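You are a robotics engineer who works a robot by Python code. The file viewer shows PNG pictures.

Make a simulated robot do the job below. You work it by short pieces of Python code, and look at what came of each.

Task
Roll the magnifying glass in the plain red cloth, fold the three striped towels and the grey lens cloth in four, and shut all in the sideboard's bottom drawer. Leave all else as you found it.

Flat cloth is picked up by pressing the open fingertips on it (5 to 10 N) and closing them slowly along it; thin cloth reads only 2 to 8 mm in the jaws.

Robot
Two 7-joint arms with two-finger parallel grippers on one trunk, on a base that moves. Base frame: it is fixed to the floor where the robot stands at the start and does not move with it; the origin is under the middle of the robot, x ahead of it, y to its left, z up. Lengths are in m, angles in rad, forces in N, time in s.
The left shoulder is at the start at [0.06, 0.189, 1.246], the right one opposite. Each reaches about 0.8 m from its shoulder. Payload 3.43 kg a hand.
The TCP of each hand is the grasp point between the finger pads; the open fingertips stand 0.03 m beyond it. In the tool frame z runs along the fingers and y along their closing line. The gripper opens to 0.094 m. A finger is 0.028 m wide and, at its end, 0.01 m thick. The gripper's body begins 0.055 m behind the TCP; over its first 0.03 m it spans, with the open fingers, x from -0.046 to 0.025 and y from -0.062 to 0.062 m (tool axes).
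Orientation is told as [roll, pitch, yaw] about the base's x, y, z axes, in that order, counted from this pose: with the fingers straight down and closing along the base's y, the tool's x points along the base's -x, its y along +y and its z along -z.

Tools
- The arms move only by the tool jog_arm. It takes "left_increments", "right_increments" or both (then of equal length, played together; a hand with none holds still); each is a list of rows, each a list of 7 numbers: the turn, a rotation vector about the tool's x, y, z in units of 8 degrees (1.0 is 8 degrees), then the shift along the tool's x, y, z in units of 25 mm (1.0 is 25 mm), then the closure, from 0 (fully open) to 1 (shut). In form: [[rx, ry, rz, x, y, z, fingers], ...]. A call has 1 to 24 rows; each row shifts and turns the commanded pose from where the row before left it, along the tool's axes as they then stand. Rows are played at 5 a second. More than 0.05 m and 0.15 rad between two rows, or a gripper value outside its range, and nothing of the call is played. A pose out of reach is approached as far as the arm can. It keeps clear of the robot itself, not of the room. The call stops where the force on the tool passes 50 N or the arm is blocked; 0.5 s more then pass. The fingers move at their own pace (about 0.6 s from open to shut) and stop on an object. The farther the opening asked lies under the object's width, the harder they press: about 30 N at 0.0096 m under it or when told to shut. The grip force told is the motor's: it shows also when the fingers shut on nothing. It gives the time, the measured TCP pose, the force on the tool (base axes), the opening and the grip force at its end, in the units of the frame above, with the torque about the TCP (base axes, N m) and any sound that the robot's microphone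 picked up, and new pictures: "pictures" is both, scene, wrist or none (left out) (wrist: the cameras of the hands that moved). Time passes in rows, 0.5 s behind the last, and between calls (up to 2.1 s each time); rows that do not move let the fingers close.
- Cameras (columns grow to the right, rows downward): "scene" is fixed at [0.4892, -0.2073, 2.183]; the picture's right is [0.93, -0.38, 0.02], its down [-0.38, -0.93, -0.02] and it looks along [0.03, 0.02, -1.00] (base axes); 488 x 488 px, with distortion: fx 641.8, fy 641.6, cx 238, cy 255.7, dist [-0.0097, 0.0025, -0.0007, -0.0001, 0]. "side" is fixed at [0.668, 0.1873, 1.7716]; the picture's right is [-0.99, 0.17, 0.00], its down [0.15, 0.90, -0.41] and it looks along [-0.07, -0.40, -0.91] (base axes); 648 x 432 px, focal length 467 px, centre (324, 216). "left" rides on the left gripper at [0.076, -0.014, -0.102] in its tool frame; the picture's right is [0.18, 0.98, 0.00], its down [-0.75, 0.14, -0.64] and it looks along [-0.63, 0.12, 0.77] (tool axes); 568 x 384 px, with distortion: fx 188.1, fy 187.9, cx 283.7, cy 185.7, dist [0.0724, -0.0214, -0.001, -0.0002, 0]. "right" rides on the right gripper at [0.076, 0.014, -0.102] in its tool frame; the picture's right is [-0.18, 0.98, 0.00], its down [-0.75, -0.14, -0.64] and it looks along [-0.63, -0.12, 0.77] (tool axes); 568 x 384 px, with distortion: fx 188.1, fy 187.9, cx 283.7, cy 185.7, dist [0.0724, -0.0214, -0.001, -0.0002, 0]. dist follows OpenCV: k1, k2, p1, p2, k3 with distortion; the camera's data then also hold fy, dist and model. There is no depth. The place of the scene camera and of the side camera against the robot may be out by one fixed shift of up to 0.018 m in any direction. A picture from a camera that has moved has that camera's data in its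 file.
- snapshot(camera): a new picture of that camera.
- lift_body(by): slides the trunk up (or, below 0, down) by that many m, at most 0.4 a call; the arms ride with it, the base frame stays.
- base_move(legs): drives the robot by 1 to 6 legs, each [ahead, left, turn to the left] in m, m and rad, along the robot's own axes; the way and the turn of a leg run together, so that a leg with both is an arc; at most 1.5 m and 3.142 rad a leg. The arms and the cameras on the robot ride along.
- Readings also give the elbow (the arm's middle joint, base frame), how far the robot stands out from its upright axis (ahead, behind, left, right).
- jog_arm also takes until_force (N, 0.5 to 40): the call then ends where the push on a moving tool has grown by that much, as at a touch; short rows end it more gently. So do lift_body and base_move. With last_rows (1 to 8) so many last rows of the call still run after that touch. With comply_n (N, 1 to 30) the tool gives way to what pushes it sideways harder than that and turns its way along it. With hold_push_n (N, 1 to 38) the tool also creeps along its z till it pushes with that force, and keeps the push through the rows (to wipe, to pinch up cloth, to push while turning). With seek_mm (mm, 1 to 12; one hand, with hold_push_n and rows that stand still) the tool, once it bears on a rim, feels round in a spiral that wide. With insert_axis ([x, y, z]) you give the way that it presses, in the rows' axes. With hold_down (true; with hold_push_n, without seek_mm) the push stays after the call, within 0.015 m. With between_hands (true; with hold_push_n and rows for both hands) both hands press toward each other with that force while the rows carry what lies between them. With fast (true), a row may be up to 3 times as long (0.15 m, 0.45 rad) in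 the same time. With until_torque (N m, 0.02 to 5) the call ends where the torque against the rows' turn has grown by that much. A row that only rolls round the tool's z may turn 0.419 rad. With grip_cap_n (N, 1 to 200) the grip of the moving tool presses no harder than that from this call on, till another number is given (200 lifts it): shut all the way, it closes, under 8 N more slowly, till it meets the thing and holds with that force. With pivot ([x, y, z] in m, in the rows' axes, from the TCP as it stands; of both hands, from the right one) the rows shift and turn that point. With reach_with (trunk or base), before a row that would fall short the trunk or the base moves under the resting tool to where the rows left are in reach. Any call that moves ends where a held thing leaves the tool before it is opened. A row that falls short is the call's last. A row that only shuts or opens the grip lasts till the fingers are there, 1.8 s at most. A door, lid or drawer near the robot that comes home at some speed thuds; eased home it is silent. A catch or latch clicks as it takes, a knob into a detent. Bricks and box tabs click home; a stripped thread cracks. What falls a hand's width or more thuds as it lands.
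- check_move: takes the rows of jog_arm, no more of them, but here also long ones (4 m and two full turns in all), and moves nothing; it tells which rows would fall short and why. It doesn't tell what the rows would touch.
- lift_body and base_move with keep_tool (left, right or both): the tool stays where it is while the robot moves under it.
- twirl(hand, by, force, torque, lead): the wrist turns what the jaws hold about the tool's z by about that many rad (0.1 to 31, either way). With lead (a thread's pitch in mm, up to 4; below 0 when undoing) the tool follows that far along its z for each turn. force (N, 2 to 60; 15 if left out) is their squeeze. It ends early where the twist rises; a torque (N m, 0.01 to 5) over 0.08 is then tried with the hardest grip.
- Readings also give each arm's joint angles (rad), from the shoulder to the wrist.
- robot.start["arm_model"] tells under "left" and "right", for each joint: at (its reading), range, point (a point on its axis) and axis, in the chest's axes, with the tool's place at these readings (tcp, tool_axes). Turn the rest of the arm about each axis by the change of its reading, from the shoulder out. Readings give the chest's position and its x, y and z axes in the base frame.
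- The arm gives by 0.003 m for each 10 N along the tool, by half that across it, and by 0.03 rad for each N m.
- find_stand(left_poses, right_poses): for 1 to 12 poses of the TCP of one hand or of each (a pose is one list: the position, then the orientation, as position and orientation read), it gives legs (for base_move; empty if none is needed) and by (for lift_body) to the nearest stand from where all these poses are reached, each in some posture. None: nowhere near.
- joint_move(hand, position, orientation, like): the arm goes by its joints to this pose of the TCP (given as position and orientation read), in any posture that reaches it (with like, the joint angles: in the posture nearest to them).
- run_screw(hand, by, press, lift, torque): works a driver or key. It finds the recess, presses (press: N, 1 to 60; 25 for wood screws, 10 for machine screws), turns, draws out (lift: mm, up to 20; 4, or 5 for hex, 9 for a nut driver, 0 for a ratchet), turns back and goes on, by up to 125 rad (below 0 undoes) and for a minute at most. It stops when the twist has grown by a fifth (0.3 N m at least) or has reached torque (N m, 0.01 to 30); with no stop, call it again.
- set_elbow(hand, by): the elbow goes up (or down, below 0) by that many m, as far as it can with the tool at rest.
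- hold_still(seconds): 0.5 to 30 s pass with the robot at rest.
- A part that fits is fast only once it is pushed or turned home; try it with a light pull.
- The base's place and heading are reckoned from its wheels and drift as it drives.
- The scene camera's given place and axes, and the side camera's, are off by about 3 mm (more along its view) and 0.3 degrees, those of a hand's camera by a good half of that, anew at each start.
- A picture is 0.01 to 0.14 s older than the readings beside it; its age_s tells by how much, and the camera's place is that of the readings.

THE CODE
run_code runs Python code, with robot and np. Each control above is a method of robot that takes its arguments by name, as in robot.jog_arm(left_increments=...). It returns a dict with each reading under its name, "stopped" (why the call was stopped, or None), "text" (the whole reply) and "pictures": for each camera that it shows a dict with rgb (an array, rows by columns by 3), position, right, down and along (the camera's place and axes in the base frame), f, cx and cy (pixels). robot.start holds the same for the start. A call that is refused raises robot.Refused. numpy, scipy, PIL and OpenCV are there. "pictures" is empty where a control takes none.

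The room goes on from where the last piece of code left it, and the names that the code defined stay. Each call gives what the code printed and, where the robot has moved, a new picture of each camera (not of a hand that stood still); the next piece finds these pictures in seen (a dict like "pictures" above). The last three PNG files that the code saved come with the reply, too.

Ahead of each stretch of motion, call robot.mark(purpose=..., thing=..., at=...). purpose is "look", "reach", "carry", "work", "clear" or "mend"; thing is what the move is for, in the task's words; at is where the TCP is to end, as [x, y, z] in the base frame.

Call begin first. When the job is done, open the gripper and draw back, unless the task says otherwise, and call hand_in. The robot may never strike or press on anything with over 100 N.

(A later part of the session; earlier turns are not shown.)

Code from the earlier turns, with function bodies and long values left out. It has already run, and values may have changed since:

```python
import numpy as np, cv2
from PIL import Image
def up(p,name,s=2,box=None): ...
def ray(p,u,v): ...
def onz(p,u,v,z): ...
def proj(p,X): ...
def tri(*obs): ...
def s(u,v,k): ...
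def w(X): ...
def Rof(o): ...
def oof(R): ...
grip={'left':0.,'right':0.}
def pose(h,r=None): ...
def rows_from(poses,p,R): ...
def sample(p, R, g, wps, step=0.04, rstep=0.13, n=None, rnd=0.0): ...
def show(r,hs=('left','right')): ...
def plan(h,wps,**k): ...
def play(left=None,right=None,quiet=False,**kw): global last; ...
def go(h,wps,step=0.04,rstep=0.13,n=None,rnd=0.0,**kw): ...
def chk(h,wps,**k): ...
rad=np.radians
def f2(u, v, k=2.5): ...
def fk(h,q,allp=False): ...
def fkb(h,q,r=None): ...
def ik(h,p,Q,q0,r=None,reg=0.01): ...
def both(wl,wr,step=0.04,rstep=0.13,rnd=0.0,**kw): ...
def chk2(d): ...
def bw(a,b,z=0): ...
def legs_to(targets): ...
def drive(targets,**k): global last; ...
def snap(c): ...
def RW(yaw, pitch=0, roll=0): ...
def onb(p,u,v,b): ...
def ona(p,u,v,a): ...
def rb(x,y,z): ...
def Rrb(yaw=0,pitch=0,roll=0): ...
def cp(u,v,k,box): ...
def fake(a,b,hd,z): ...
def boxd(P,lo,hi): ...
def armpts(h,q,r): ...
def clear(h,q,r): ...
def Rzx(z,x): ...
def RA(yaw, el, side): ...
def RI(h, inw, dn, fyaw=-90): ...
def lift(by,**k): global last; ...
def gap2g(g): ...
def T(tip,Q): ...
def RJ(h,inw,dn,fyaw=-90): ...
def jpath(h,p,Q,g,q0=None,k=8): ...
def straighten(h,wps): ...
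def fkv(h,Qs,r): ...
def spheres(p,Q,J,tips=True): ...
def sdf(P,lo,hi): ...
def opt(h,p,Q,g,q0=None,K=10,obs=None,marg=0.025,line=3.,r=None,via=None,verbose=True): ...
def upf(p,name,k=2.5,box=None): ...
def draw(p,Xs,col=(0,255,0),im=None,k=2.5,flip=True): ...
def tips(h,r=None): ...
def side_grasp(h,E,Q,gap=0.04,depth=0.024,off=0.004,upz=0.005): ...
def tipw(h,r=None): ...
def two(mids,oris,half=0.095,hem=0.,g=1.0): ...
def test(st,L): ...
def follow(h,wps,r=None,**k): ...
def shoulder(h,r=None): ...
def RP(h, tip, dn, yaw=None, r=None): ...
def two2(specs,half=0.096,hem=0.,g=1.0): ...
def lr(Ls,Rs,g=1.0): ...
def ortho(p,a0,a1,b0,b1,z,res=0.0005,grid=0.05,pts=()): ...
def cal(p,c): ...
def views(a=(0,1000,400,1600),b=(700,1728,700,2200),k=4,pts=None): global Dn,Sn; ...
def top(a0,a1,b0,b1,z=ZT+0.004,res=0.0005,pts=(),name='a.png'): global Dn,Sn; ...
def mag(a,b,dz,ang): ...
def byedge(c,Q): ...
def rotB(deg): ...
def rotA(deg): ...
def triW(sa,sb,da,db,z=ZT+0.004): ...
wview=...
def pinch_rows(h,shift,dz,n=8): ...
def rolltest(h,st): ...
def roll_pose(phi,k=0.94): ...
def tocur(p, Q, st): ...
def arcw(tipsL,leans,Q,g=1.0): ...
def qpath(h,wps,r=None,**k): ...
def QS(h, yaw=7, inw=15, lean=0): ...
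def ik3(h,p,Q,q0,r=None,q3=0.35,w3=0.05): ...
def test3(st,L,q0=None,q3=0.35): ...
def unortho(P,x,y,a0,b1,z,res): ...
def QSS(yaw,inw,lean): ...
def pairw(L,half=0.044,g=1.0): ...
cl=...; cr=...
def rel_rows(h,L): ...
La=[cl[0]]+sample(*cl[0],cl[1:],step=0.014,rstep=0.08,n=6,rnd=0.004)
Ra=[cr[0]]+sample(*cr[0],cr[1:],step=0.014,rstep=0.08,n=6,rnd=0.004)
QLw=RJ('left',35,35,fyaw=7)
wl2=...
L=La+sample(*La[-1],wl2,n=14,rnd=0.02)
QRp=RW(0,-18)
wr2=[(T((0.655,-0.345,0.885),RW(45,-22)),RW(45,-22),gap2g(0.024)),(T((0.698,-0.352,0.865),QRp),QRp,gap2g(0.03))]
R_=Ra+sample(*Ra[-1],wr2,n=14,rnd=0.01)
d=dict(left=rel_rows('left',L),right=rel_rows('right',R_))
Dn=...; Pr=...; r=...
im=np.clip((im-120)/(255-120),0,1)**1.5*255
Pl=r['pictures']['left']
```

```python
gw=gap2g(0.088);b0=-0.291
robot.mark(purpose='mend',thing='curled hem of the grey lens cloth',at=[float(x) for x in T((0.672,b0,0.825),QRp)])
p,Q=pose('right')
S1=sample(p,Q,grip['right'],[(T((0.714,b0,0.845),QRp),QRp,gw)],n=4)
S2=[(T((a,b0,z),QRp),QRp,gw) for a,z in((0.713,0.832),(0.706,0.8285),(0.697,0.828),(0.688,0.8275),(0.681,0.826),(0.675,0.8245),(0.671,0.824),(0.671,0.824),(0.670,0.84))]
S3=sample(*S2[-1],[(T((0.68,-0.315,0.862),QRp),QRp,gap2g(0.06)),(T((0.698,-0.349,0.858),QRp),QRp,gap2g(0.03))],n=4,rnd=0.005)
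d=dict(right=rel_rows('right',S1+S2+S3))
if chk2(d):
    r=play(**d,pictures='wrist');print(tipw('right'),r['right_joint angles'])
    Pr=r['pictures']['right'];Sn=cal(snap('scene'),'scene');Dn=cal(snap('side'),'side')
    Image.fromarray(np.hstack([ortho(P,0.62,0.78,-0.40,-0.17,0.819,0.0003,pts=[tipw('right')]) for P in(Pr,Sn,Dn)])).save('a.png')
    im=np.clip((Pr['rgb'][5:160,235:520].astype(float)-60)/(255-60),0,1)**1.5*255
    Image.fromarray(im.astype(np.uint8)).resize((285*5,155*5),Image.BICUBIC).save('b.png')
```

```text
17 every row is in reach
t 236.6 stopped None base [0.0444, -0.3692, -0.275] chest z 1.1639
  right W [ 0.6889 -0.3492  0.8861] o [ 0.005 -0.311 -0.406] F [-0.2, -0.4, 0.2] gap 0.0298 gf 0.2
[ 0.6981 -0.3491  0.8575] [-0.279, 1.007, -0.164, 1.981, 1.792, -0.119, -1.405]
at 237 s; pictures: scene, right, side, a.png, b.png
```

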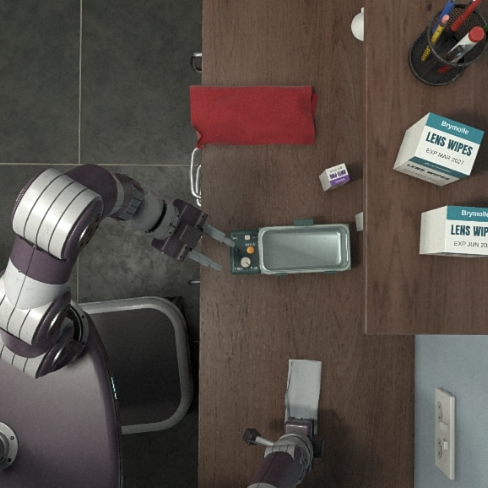

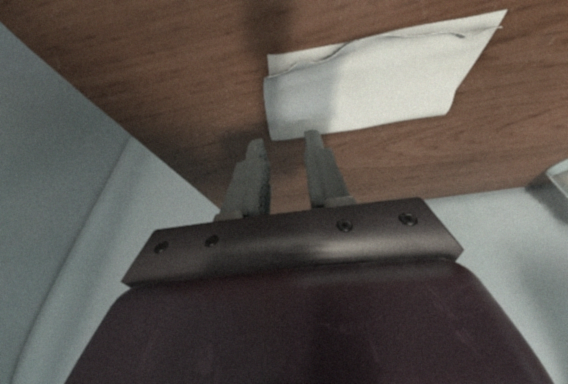

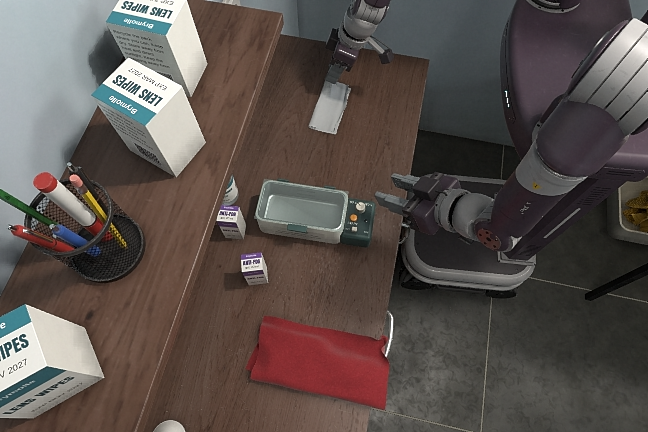

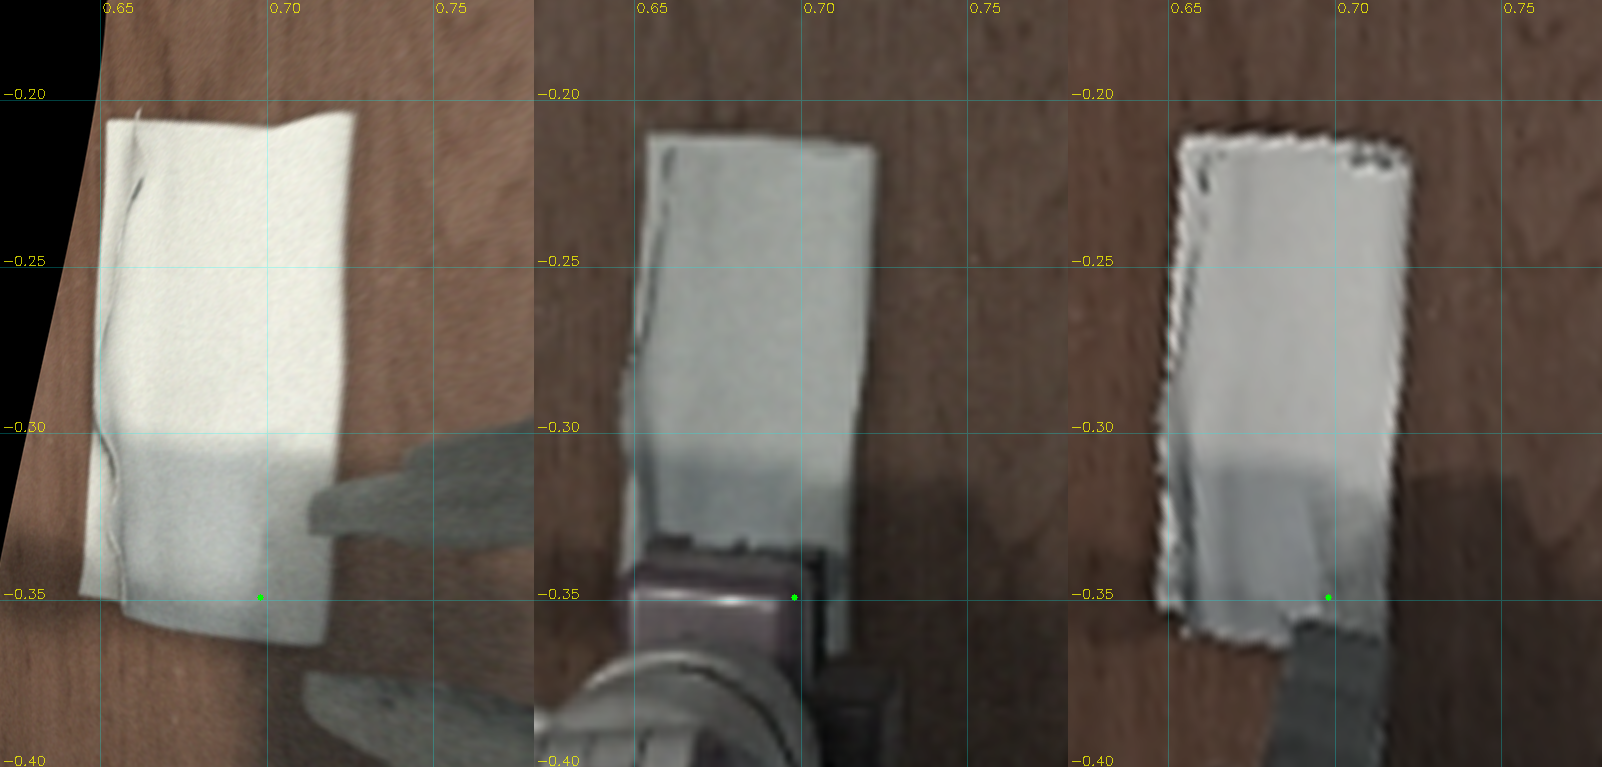

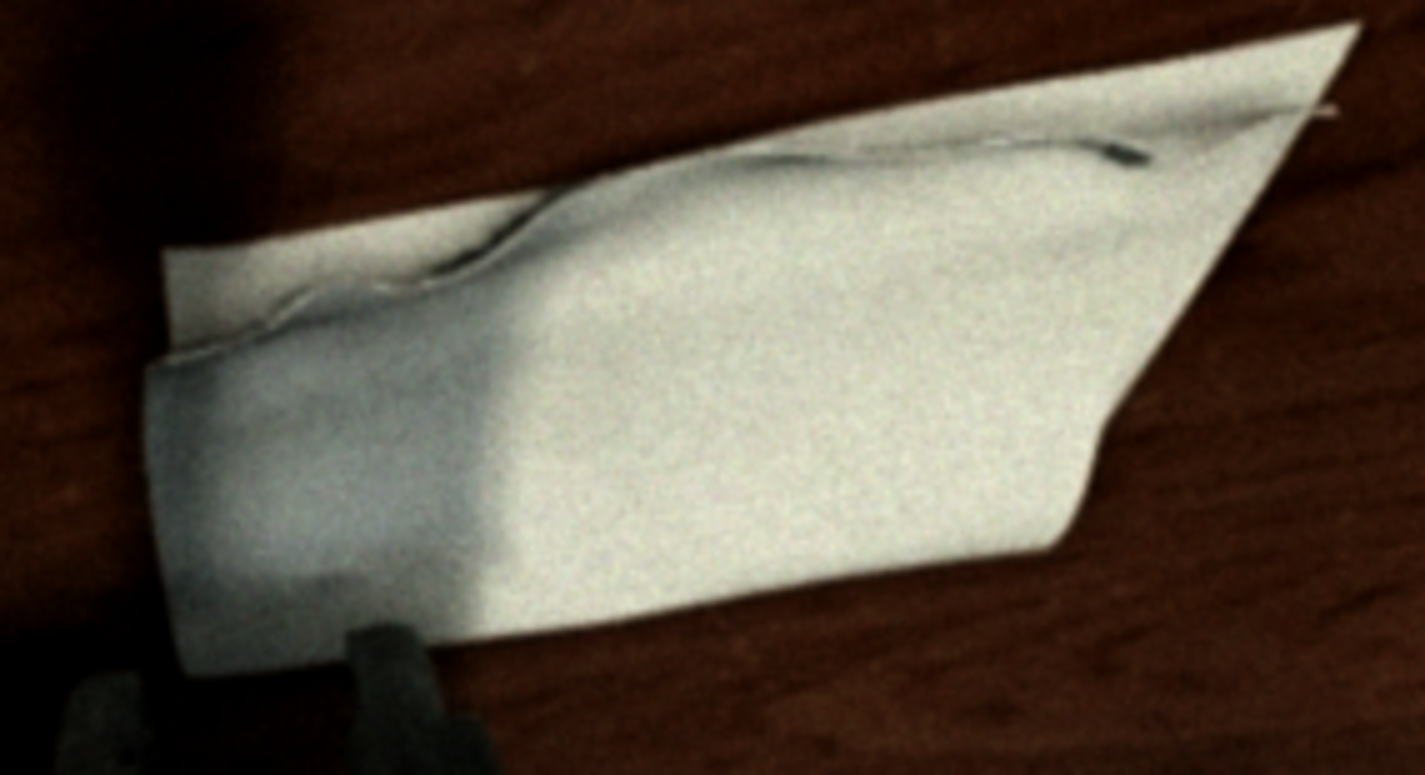

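```python
QRp=RW(-3,-17);g=gap2g(0.03)
robot.mark(purpose='reach',thing='right edge of the grey lens cloth',at=[float(x) for x in T((0.692,-0.35,0.822),QRp)])
r=go('right',[(T((0.692,-0.350,0.835),QRp),QRp,g),(T((0.692,-0.350,0.8218),QRp),QRp,g)],step=0.009,pictures='wrist');print(tipw('right'));wview(r)
```

```text
t 237.9 stopped None base [0.0444, -0.3692, -0.275] chest z 1.164
  right W [ 0.6829 -0.349   0.8527] o [ 0.    -0.298 -0.447] F [0.2, -0.6, 5.2] gap 0.0298 gf 0.0
[ 0.6917 -0.3495  0.824 ]
at 238 s; pictures: scene, right, side, c.png
```

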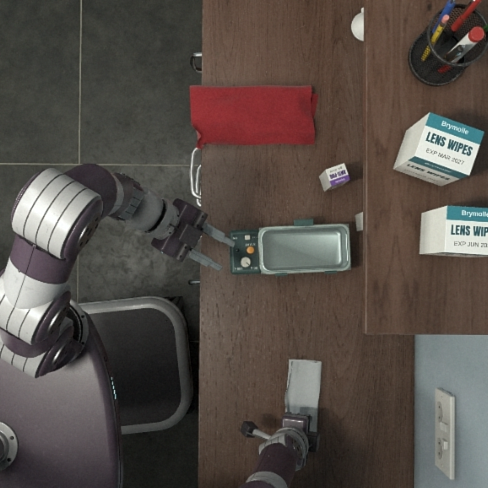

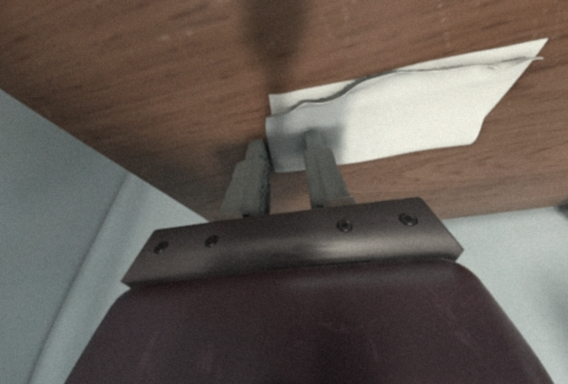

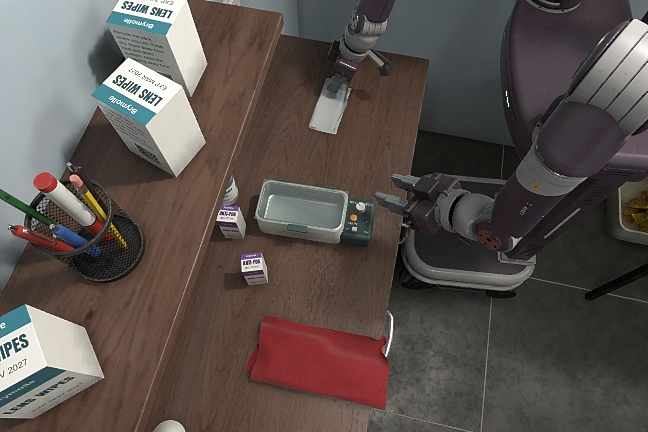

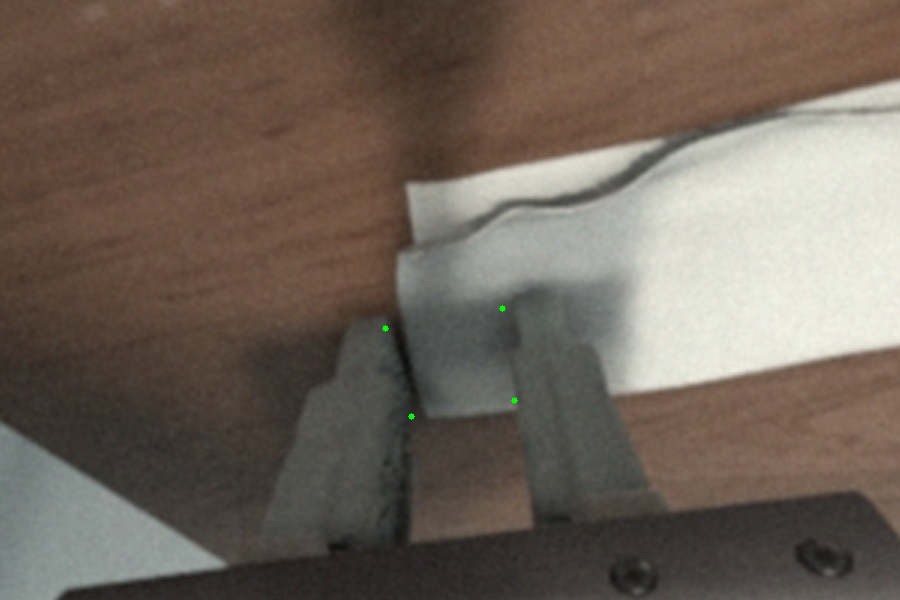

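```python
vv=bw(np.sin(rad(3)),np.cos(rad(3)))
r=play(right=pinch_rows('right',0.012*vv,0.0007));t0=tipw('right');print(t0)
robot.mark(purpose='work',thing='fold the grey lens cloth',at=[float(x) for x in T((0.699,-0.232,0.84),rotA(-35)@QRp)])
def arc1(L,Q,g=1.0): return [(T(t,rotA(l)@Q),rotA(l)@Q,g) for t,l in L]
r=go('right',arc1([((0.693,-0.332,0.842),-4),((0.6945,-0.308,0.86),-10)],QRp),step=0.012,rstep=0.06,rnd=0.006,pictures='wrist');print(tipw('right'),r['right_joint angles']);wview(r)
Dn=cal(snap('side'),'side');up(Dn,'b.png',s=10,box=(285,60,385,145))
```

```text
t 240.2 stopped None base [0.0444, -0.3692, -0.275] chest z 1.1638
  right W [ 0.6835 -0.3377  0.8529] o [ 0.    -0.3   -0.449] F [-1.0, -2.0, 8.6] gap 0.0022 gf 14.4
[ 0.6923 -0.3382  0.8242]
t 241.6 stopped None base [0.0444, -0.3692, -0.275] chest z 1.1638
  right W [ 0.6859 -0.3017  0.8855] o [-0.187 -0.295 -0.394] F [0.1, 0.0, 0.1] gap 0.0022 gf 13.8
[ 0.6945 -0.3072  0.8573] [-0.461, 1.105, -0.218, 1.812, 2.299, -0.428, -1.765]
at 242 s; pictures: scene, right, side, c.png, b.png
```

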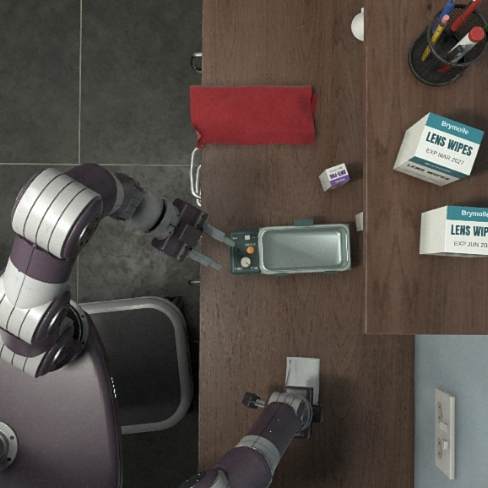

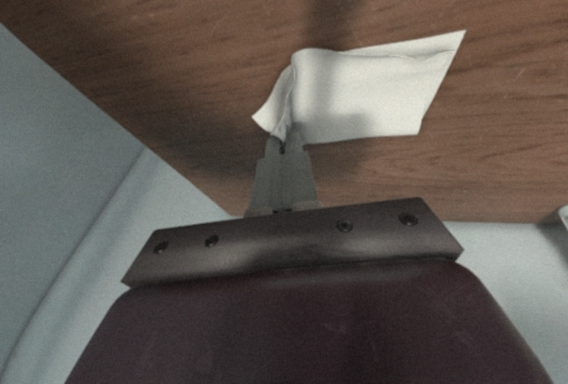

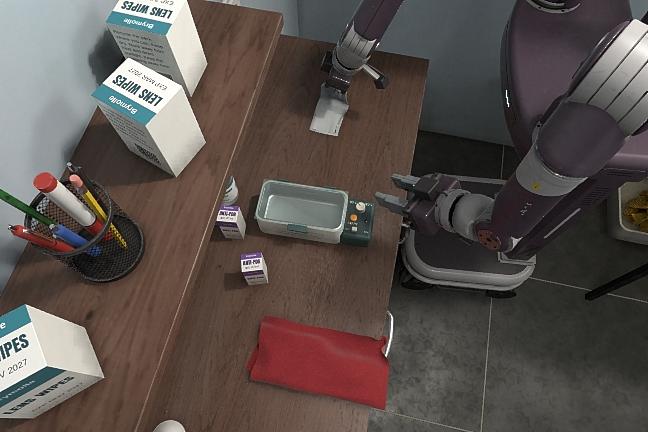

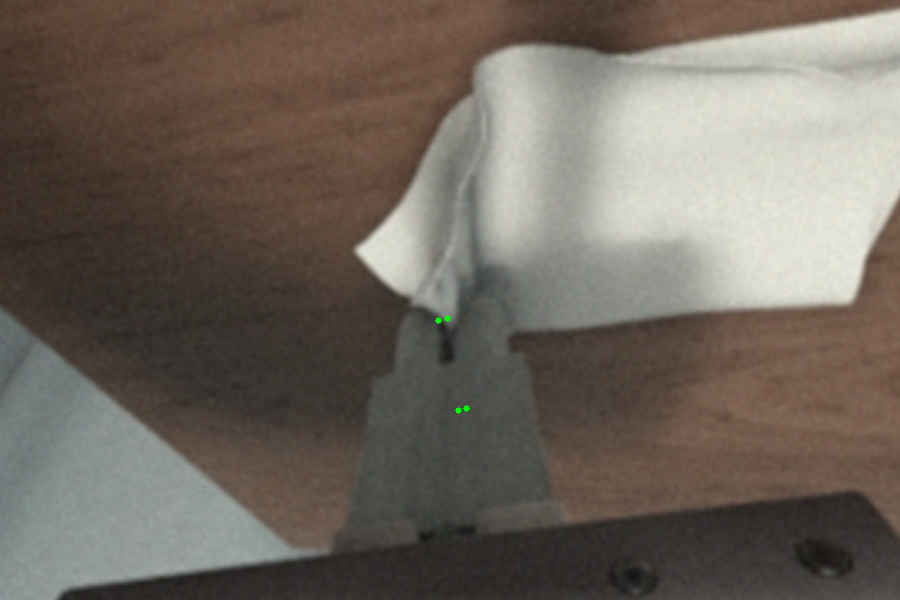

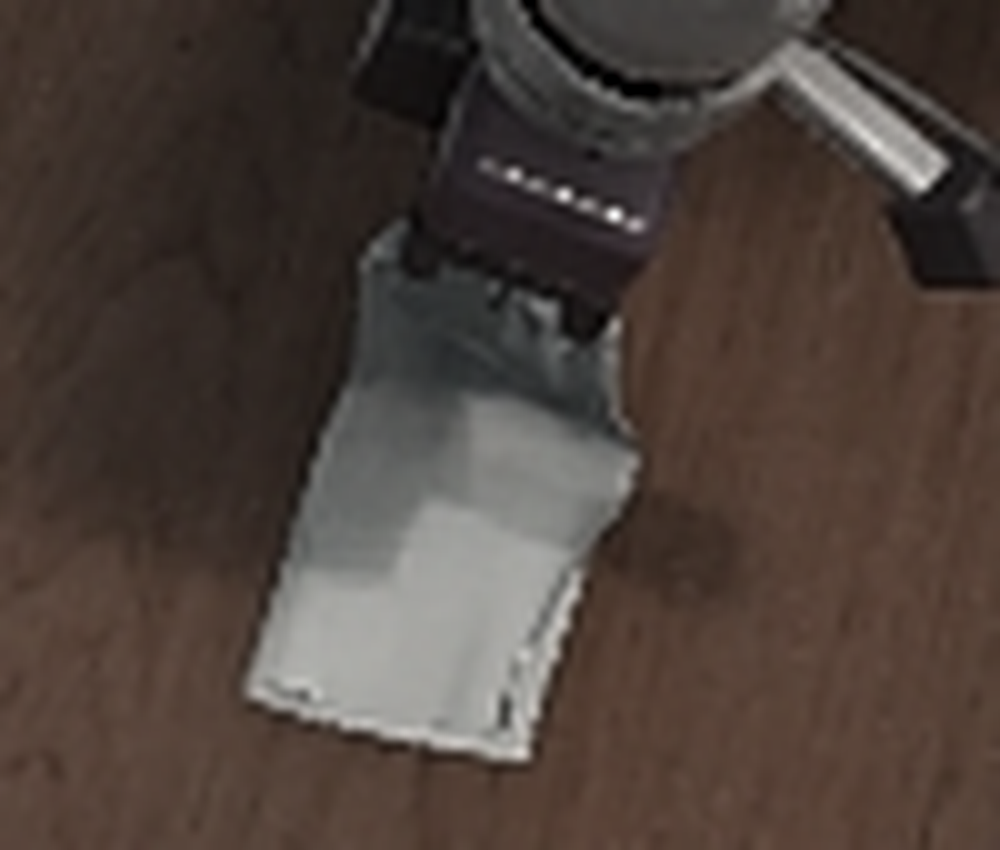

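```python
Pr=r['pictures']['right']
for z in (0.819,0.835,0.85,0.86): print(z,[w(onz(Pr,*s(u+400,v+100,3),z)).round(3) for u,v in((355,248),(410,297),(470,95),(520,45),(855,300))])
im=np.clip((Pr['rgb'][25:165,235:480].astype(float)-40)/(255-40),0,1)**1.3*255
Image.fromarray(im.astype(np.uint8)).resize((245*6,140*6),Image.BICUBIC).save('a.png')
Pl=snap('left');up(Pl,'b.png',s=12,box=(140,25,260,115))
Sn=cal(snap('scene'),'scene');up(Sn,'c.png',s=10,box=(260,345,350,445))
```

```text
0.819 [array([ 0.683, -0.339,  0.819]), array([ 0.703, -0.328,  0.819]), array([ 0.648, -0.297,  0.819]), array([ 0.64 , -0.285,  0.819]), array([ 0.721, -0.2  ,  0.819])]
0.835 [array([ 0.671, -0.331,  0.835]), array([ 0.689, -0.321,  0.835]), array([ 0.64 , -0.294,  0.835]), array([ 0.634, -0.283,  0.835]), array([ 0.705, -0.208,  0.835])]
0.85 [array([ 0.66 , -0.323,  0.85 ]), array([ 0.676, -0.315,  0.85 ]), array([ 0.633, -0.291,  0.85 ]), array([ 0.628, -0.281,  0.85 ]), array([ 0.69 , -0.216,  0.85 ])]
0.86 [array([ 0.653, -0.318,  0.86 ]), array([ 0.667, -0.311,  0.86 ]), array([ 0.629, -0.289,  0.86 ]), array([ 0.623, -0.28 ,  0.86 ]), array([ 0.68 , -0.221,  0.86 ])]
at 242 s; pictures: a.png, b.png, c.png
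```

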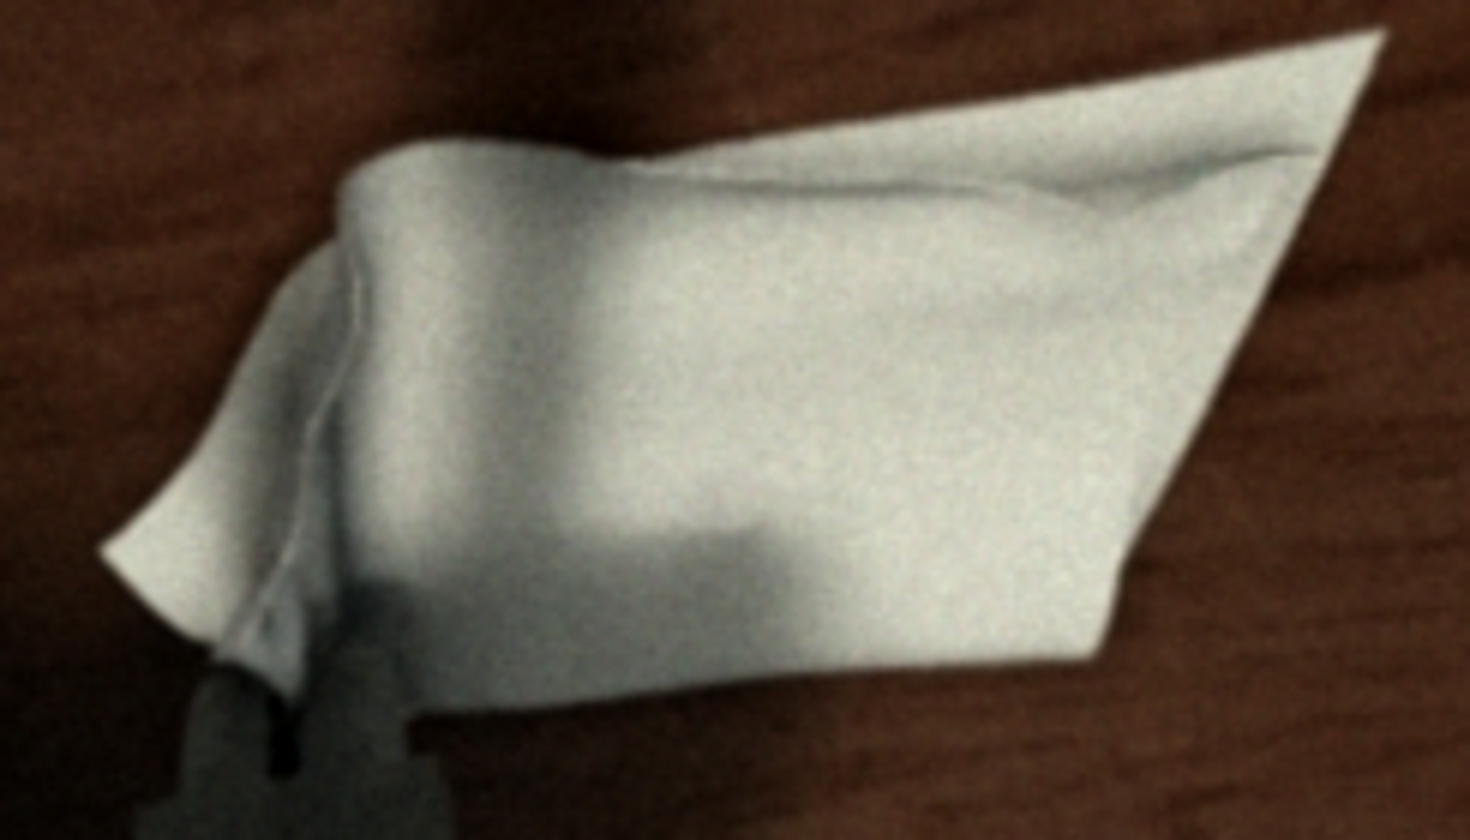

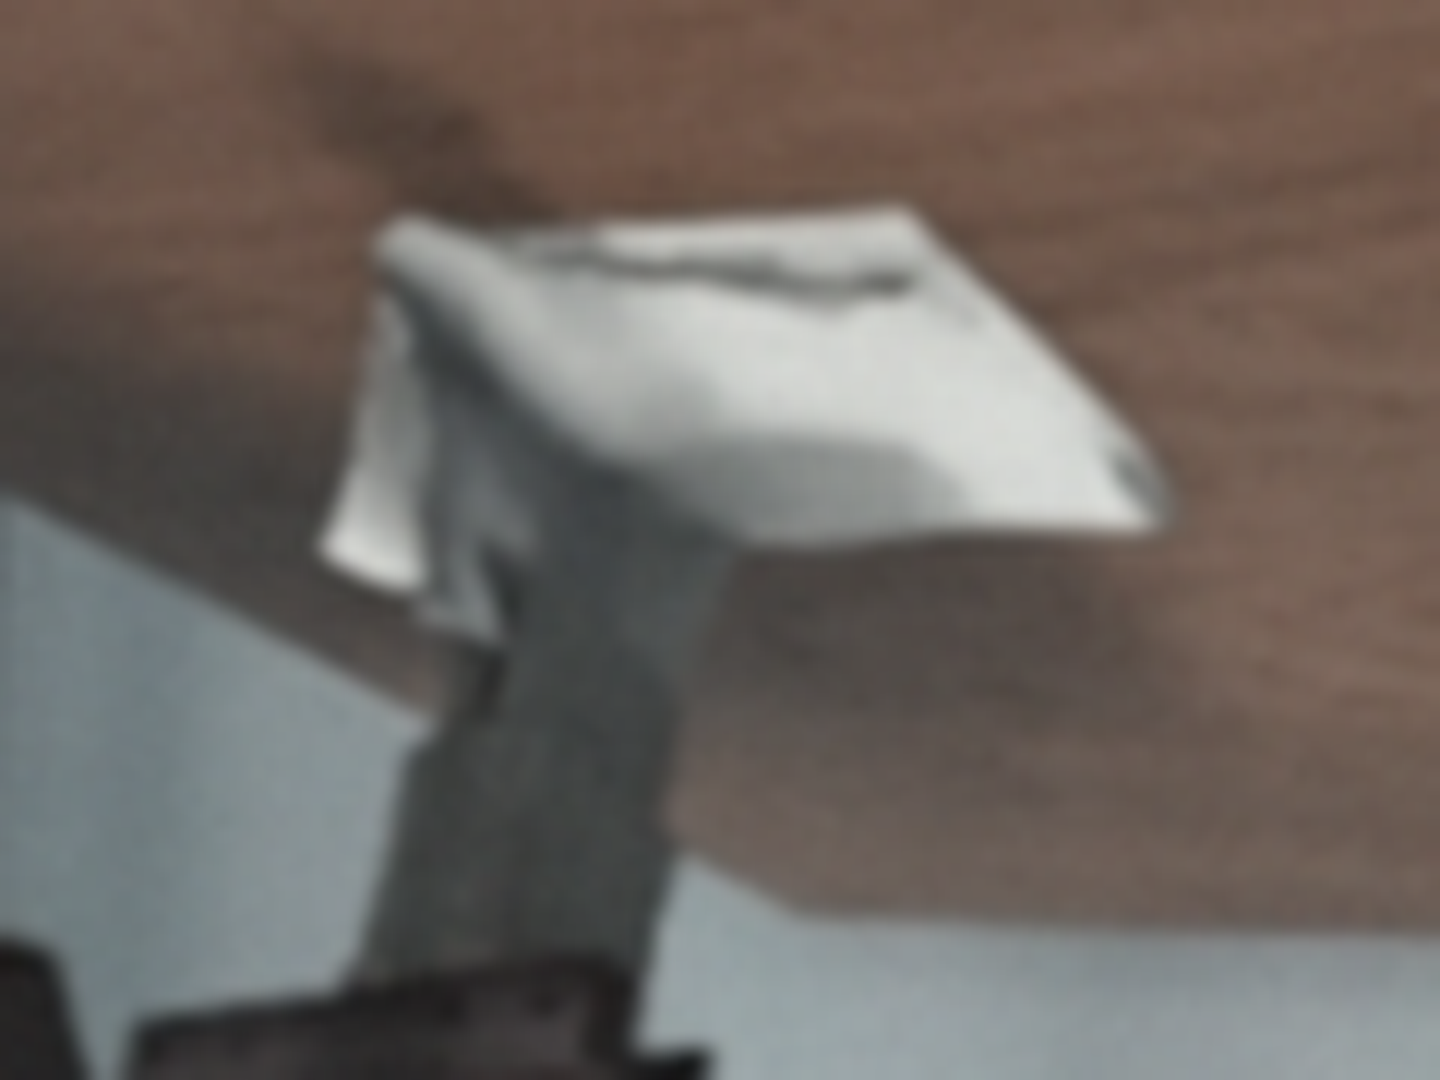

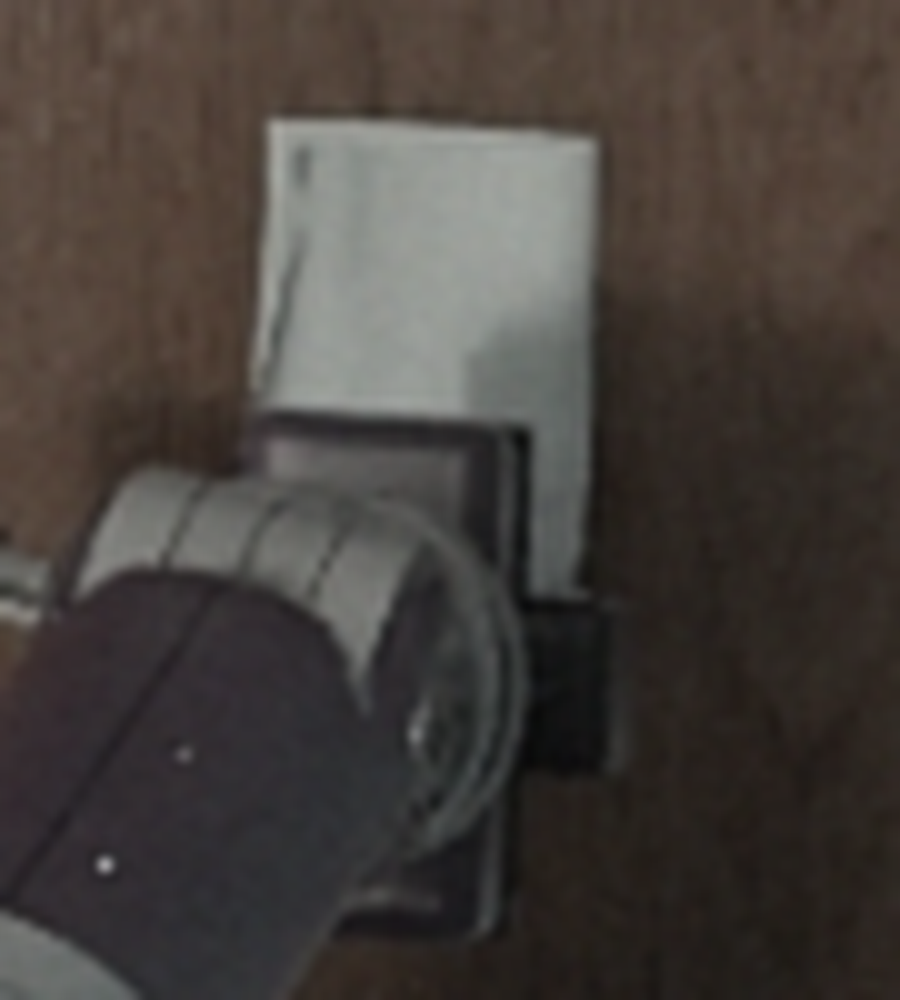

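```python
r=go('right',arc1([((0.6965,-0.28,0.868),-18),((0.698,-0.254,0.864),-26),((0.699,-0.236,0.85),-32)],QRp),step=0.012,rstep=0.06,rnd=0.006,pictures='wrist');print(tipw('right'),r['right_joint angles'])
def lookL(box=(140,25,260,115)):
    global Pr,Pl,Sn,Dn
    Pr=snap('right');Pl=snap('left');Sn=cal(snap('scene'),'scene');Dn=cal(snap('side'),'side')
    Image.fromarray(np.hstack([ortho(P,0.61,0.77,-0.34,-0.14,0.819,0.0003,pts=[tipw('right')]) for P in(Pr,Sn,Dn)])).save('a.png')
    up(Pr,'b.png',s=6,box=(180,30,400,190));up(Pl,'c.png',s=10,box=box)
lookL()
```

```text
t 243.6 stopped None base [0.0444, -0.3692, -0.275] chest z 1.1638
  right W [ 0.69   -0.2211  0.8741] o [-0.581 -0.278 -0.283] F [1.0, 0.0, -0.1] gap 0.0022 gf 14.3
[ 0.6987 -0.2367  0.85  ] [-0.693, 1.47, -0.29, 1.183, 2.452, -1.105, -1.939]
at 244 s; pictures: scene, right, side, a.png, b.png, c.png
```

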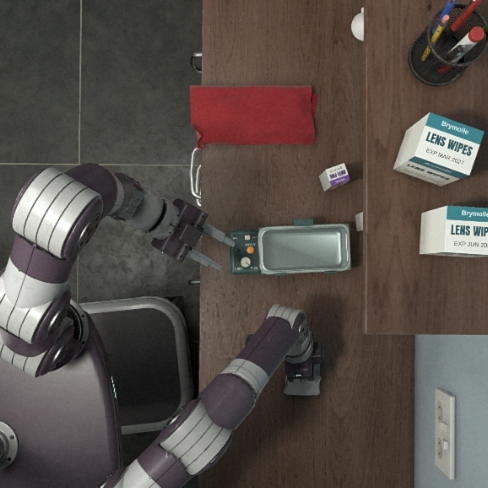

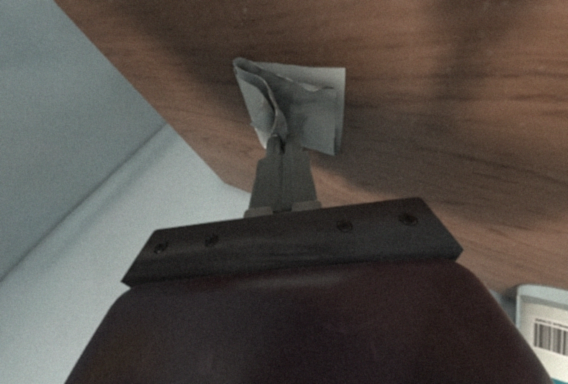

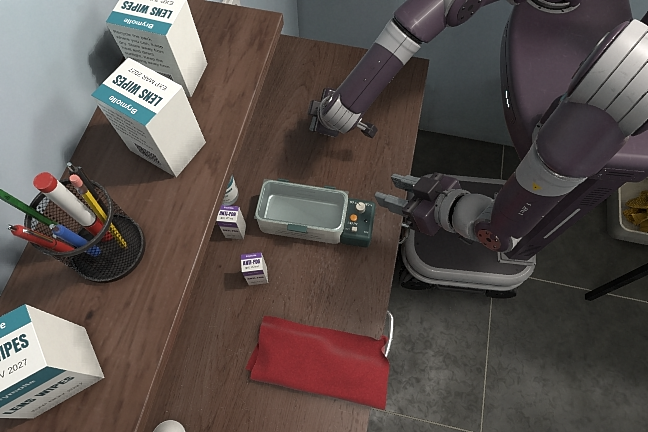

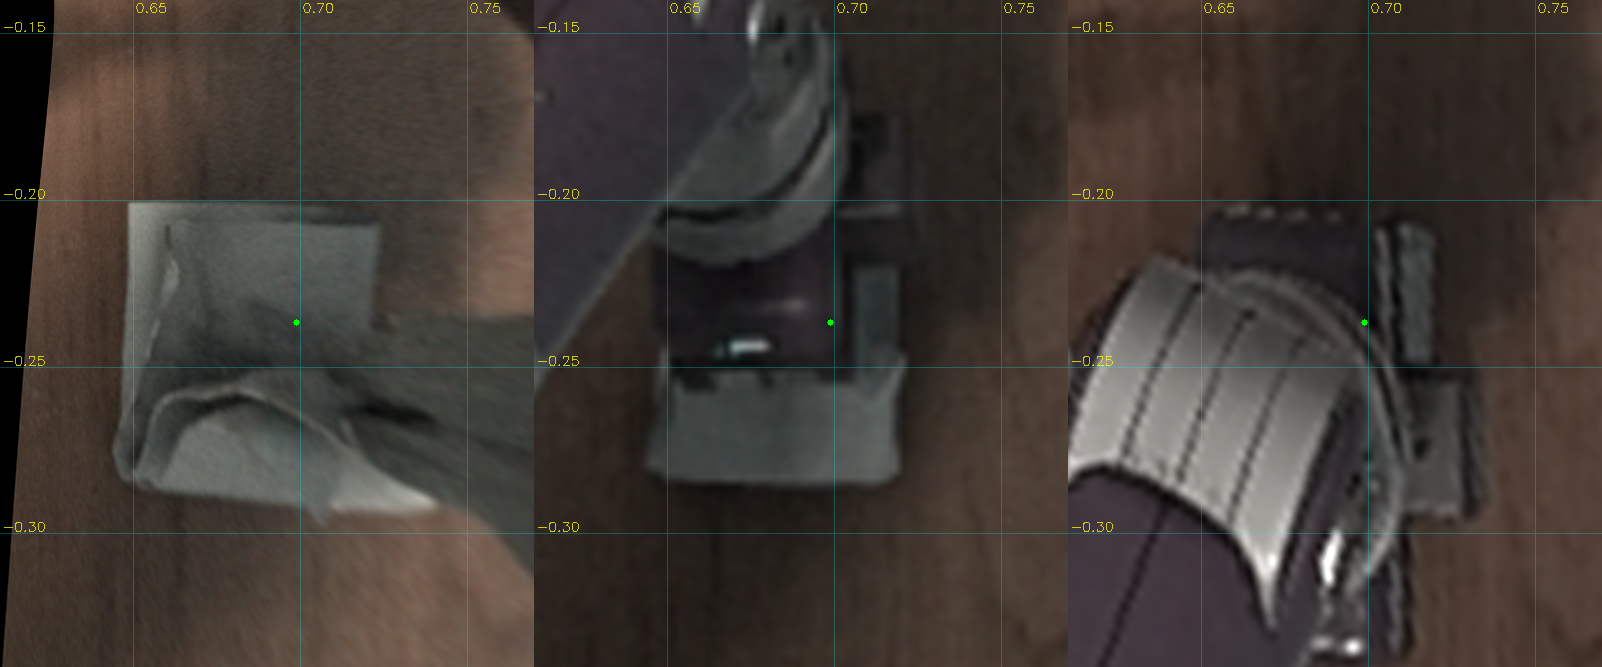

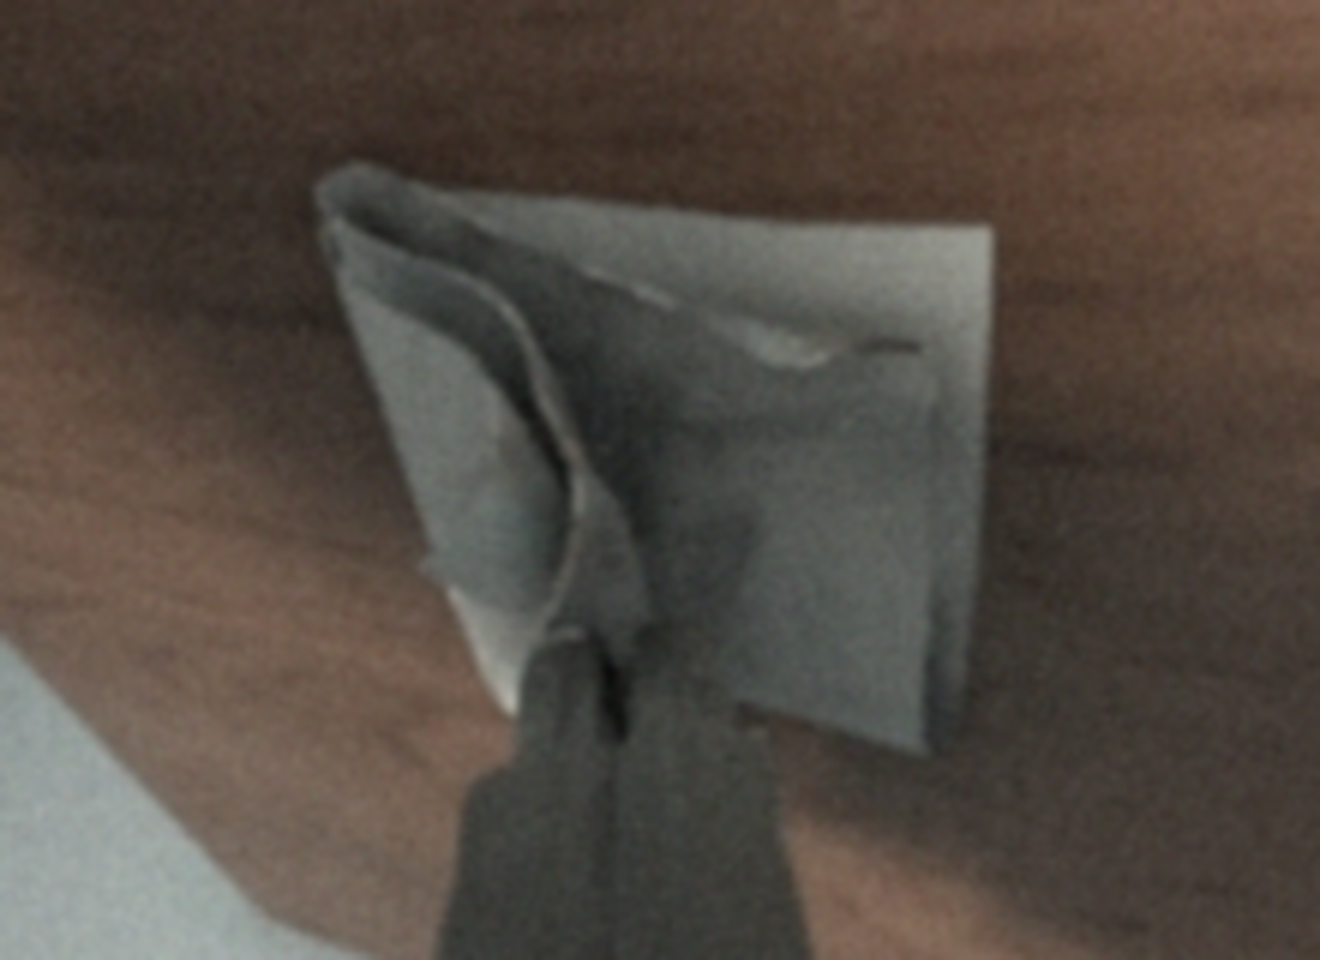

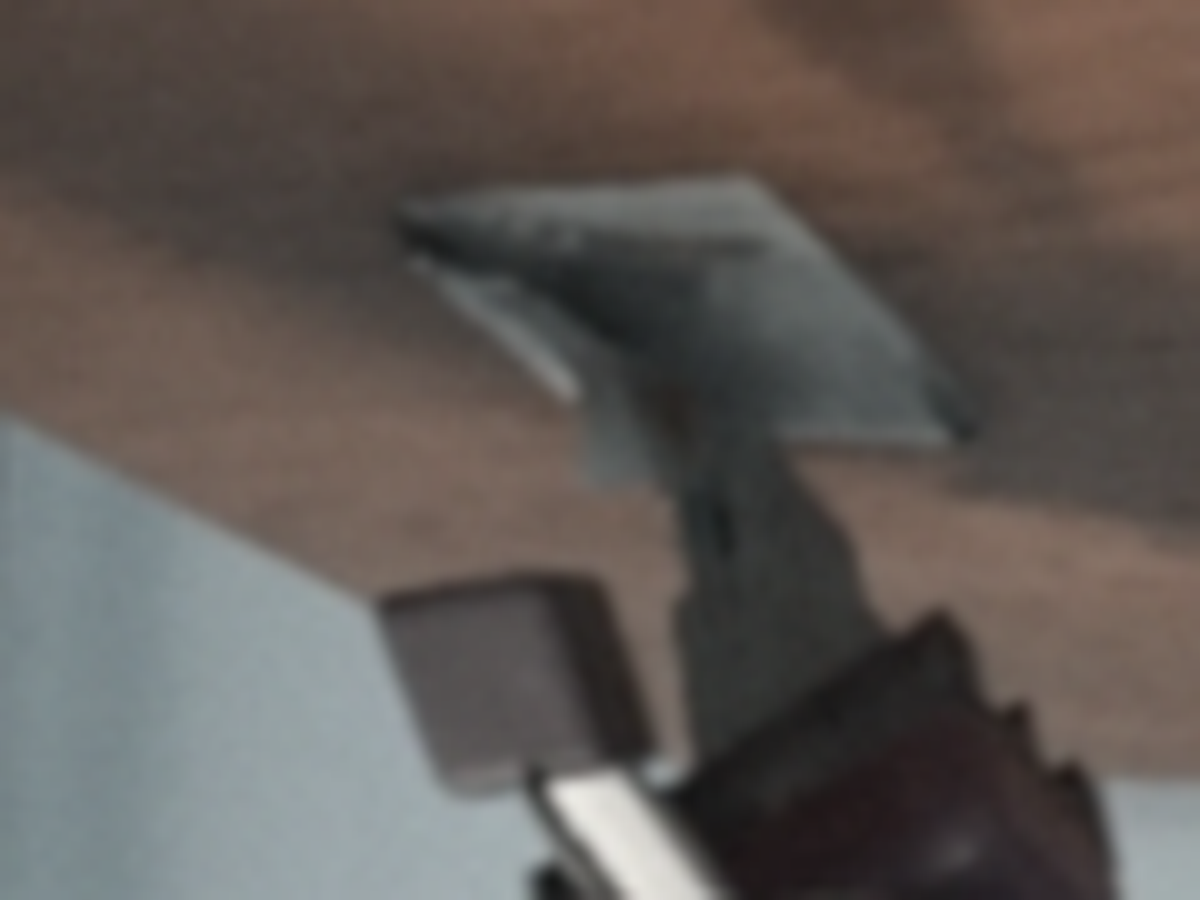

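```python
g=gap2g(0.015)
S1=arc1([((0.6985,-0.228,0.845),-34),((0.698,-0.221,0.84),-35)],QRp)
S2=arc1([((0.697,-0.221,0.84),-35),((0.696,-0.214,0.838),-28),((0.695,-0.207,0.836),-21),((0.694,-0.2,0.8335),-14),((0.694,-0.193,0.8315),-8),((0.694,-0.186,0.830),-3),((0.694,-0.179,0.830),0),((0.693,-0.174,0.84),0),((0.69,-0.18,0.86),0),((0.69,-0.2,0.875),0)],QRp,g)
d=dict(right=rel_rows('right',S1+S2))
if chk2(d):
    r=play(**d,pictures='wrist');print(tipw('right'),r['right_joint angles']);lookL()
```

```text
12 every row is in reach
t 246.5 stopped None base [0.0444, -0.3692, -0.275] chest z 1.1637
  right W [ 0.6813 -0.1991  0.9038] o [ 0.004 -0.3   -0.451] F [-0.2, 0.1, 0.1] gap 0.0151 gf 0.1
[ 0.6902 -0.1995  0.8751] [-0.588, 1.115, -0.209, 1.641, 2.627, -0.421, -1.929]
at 246 s; pictures: scene, right, side, a.png, b.png, c.png
```

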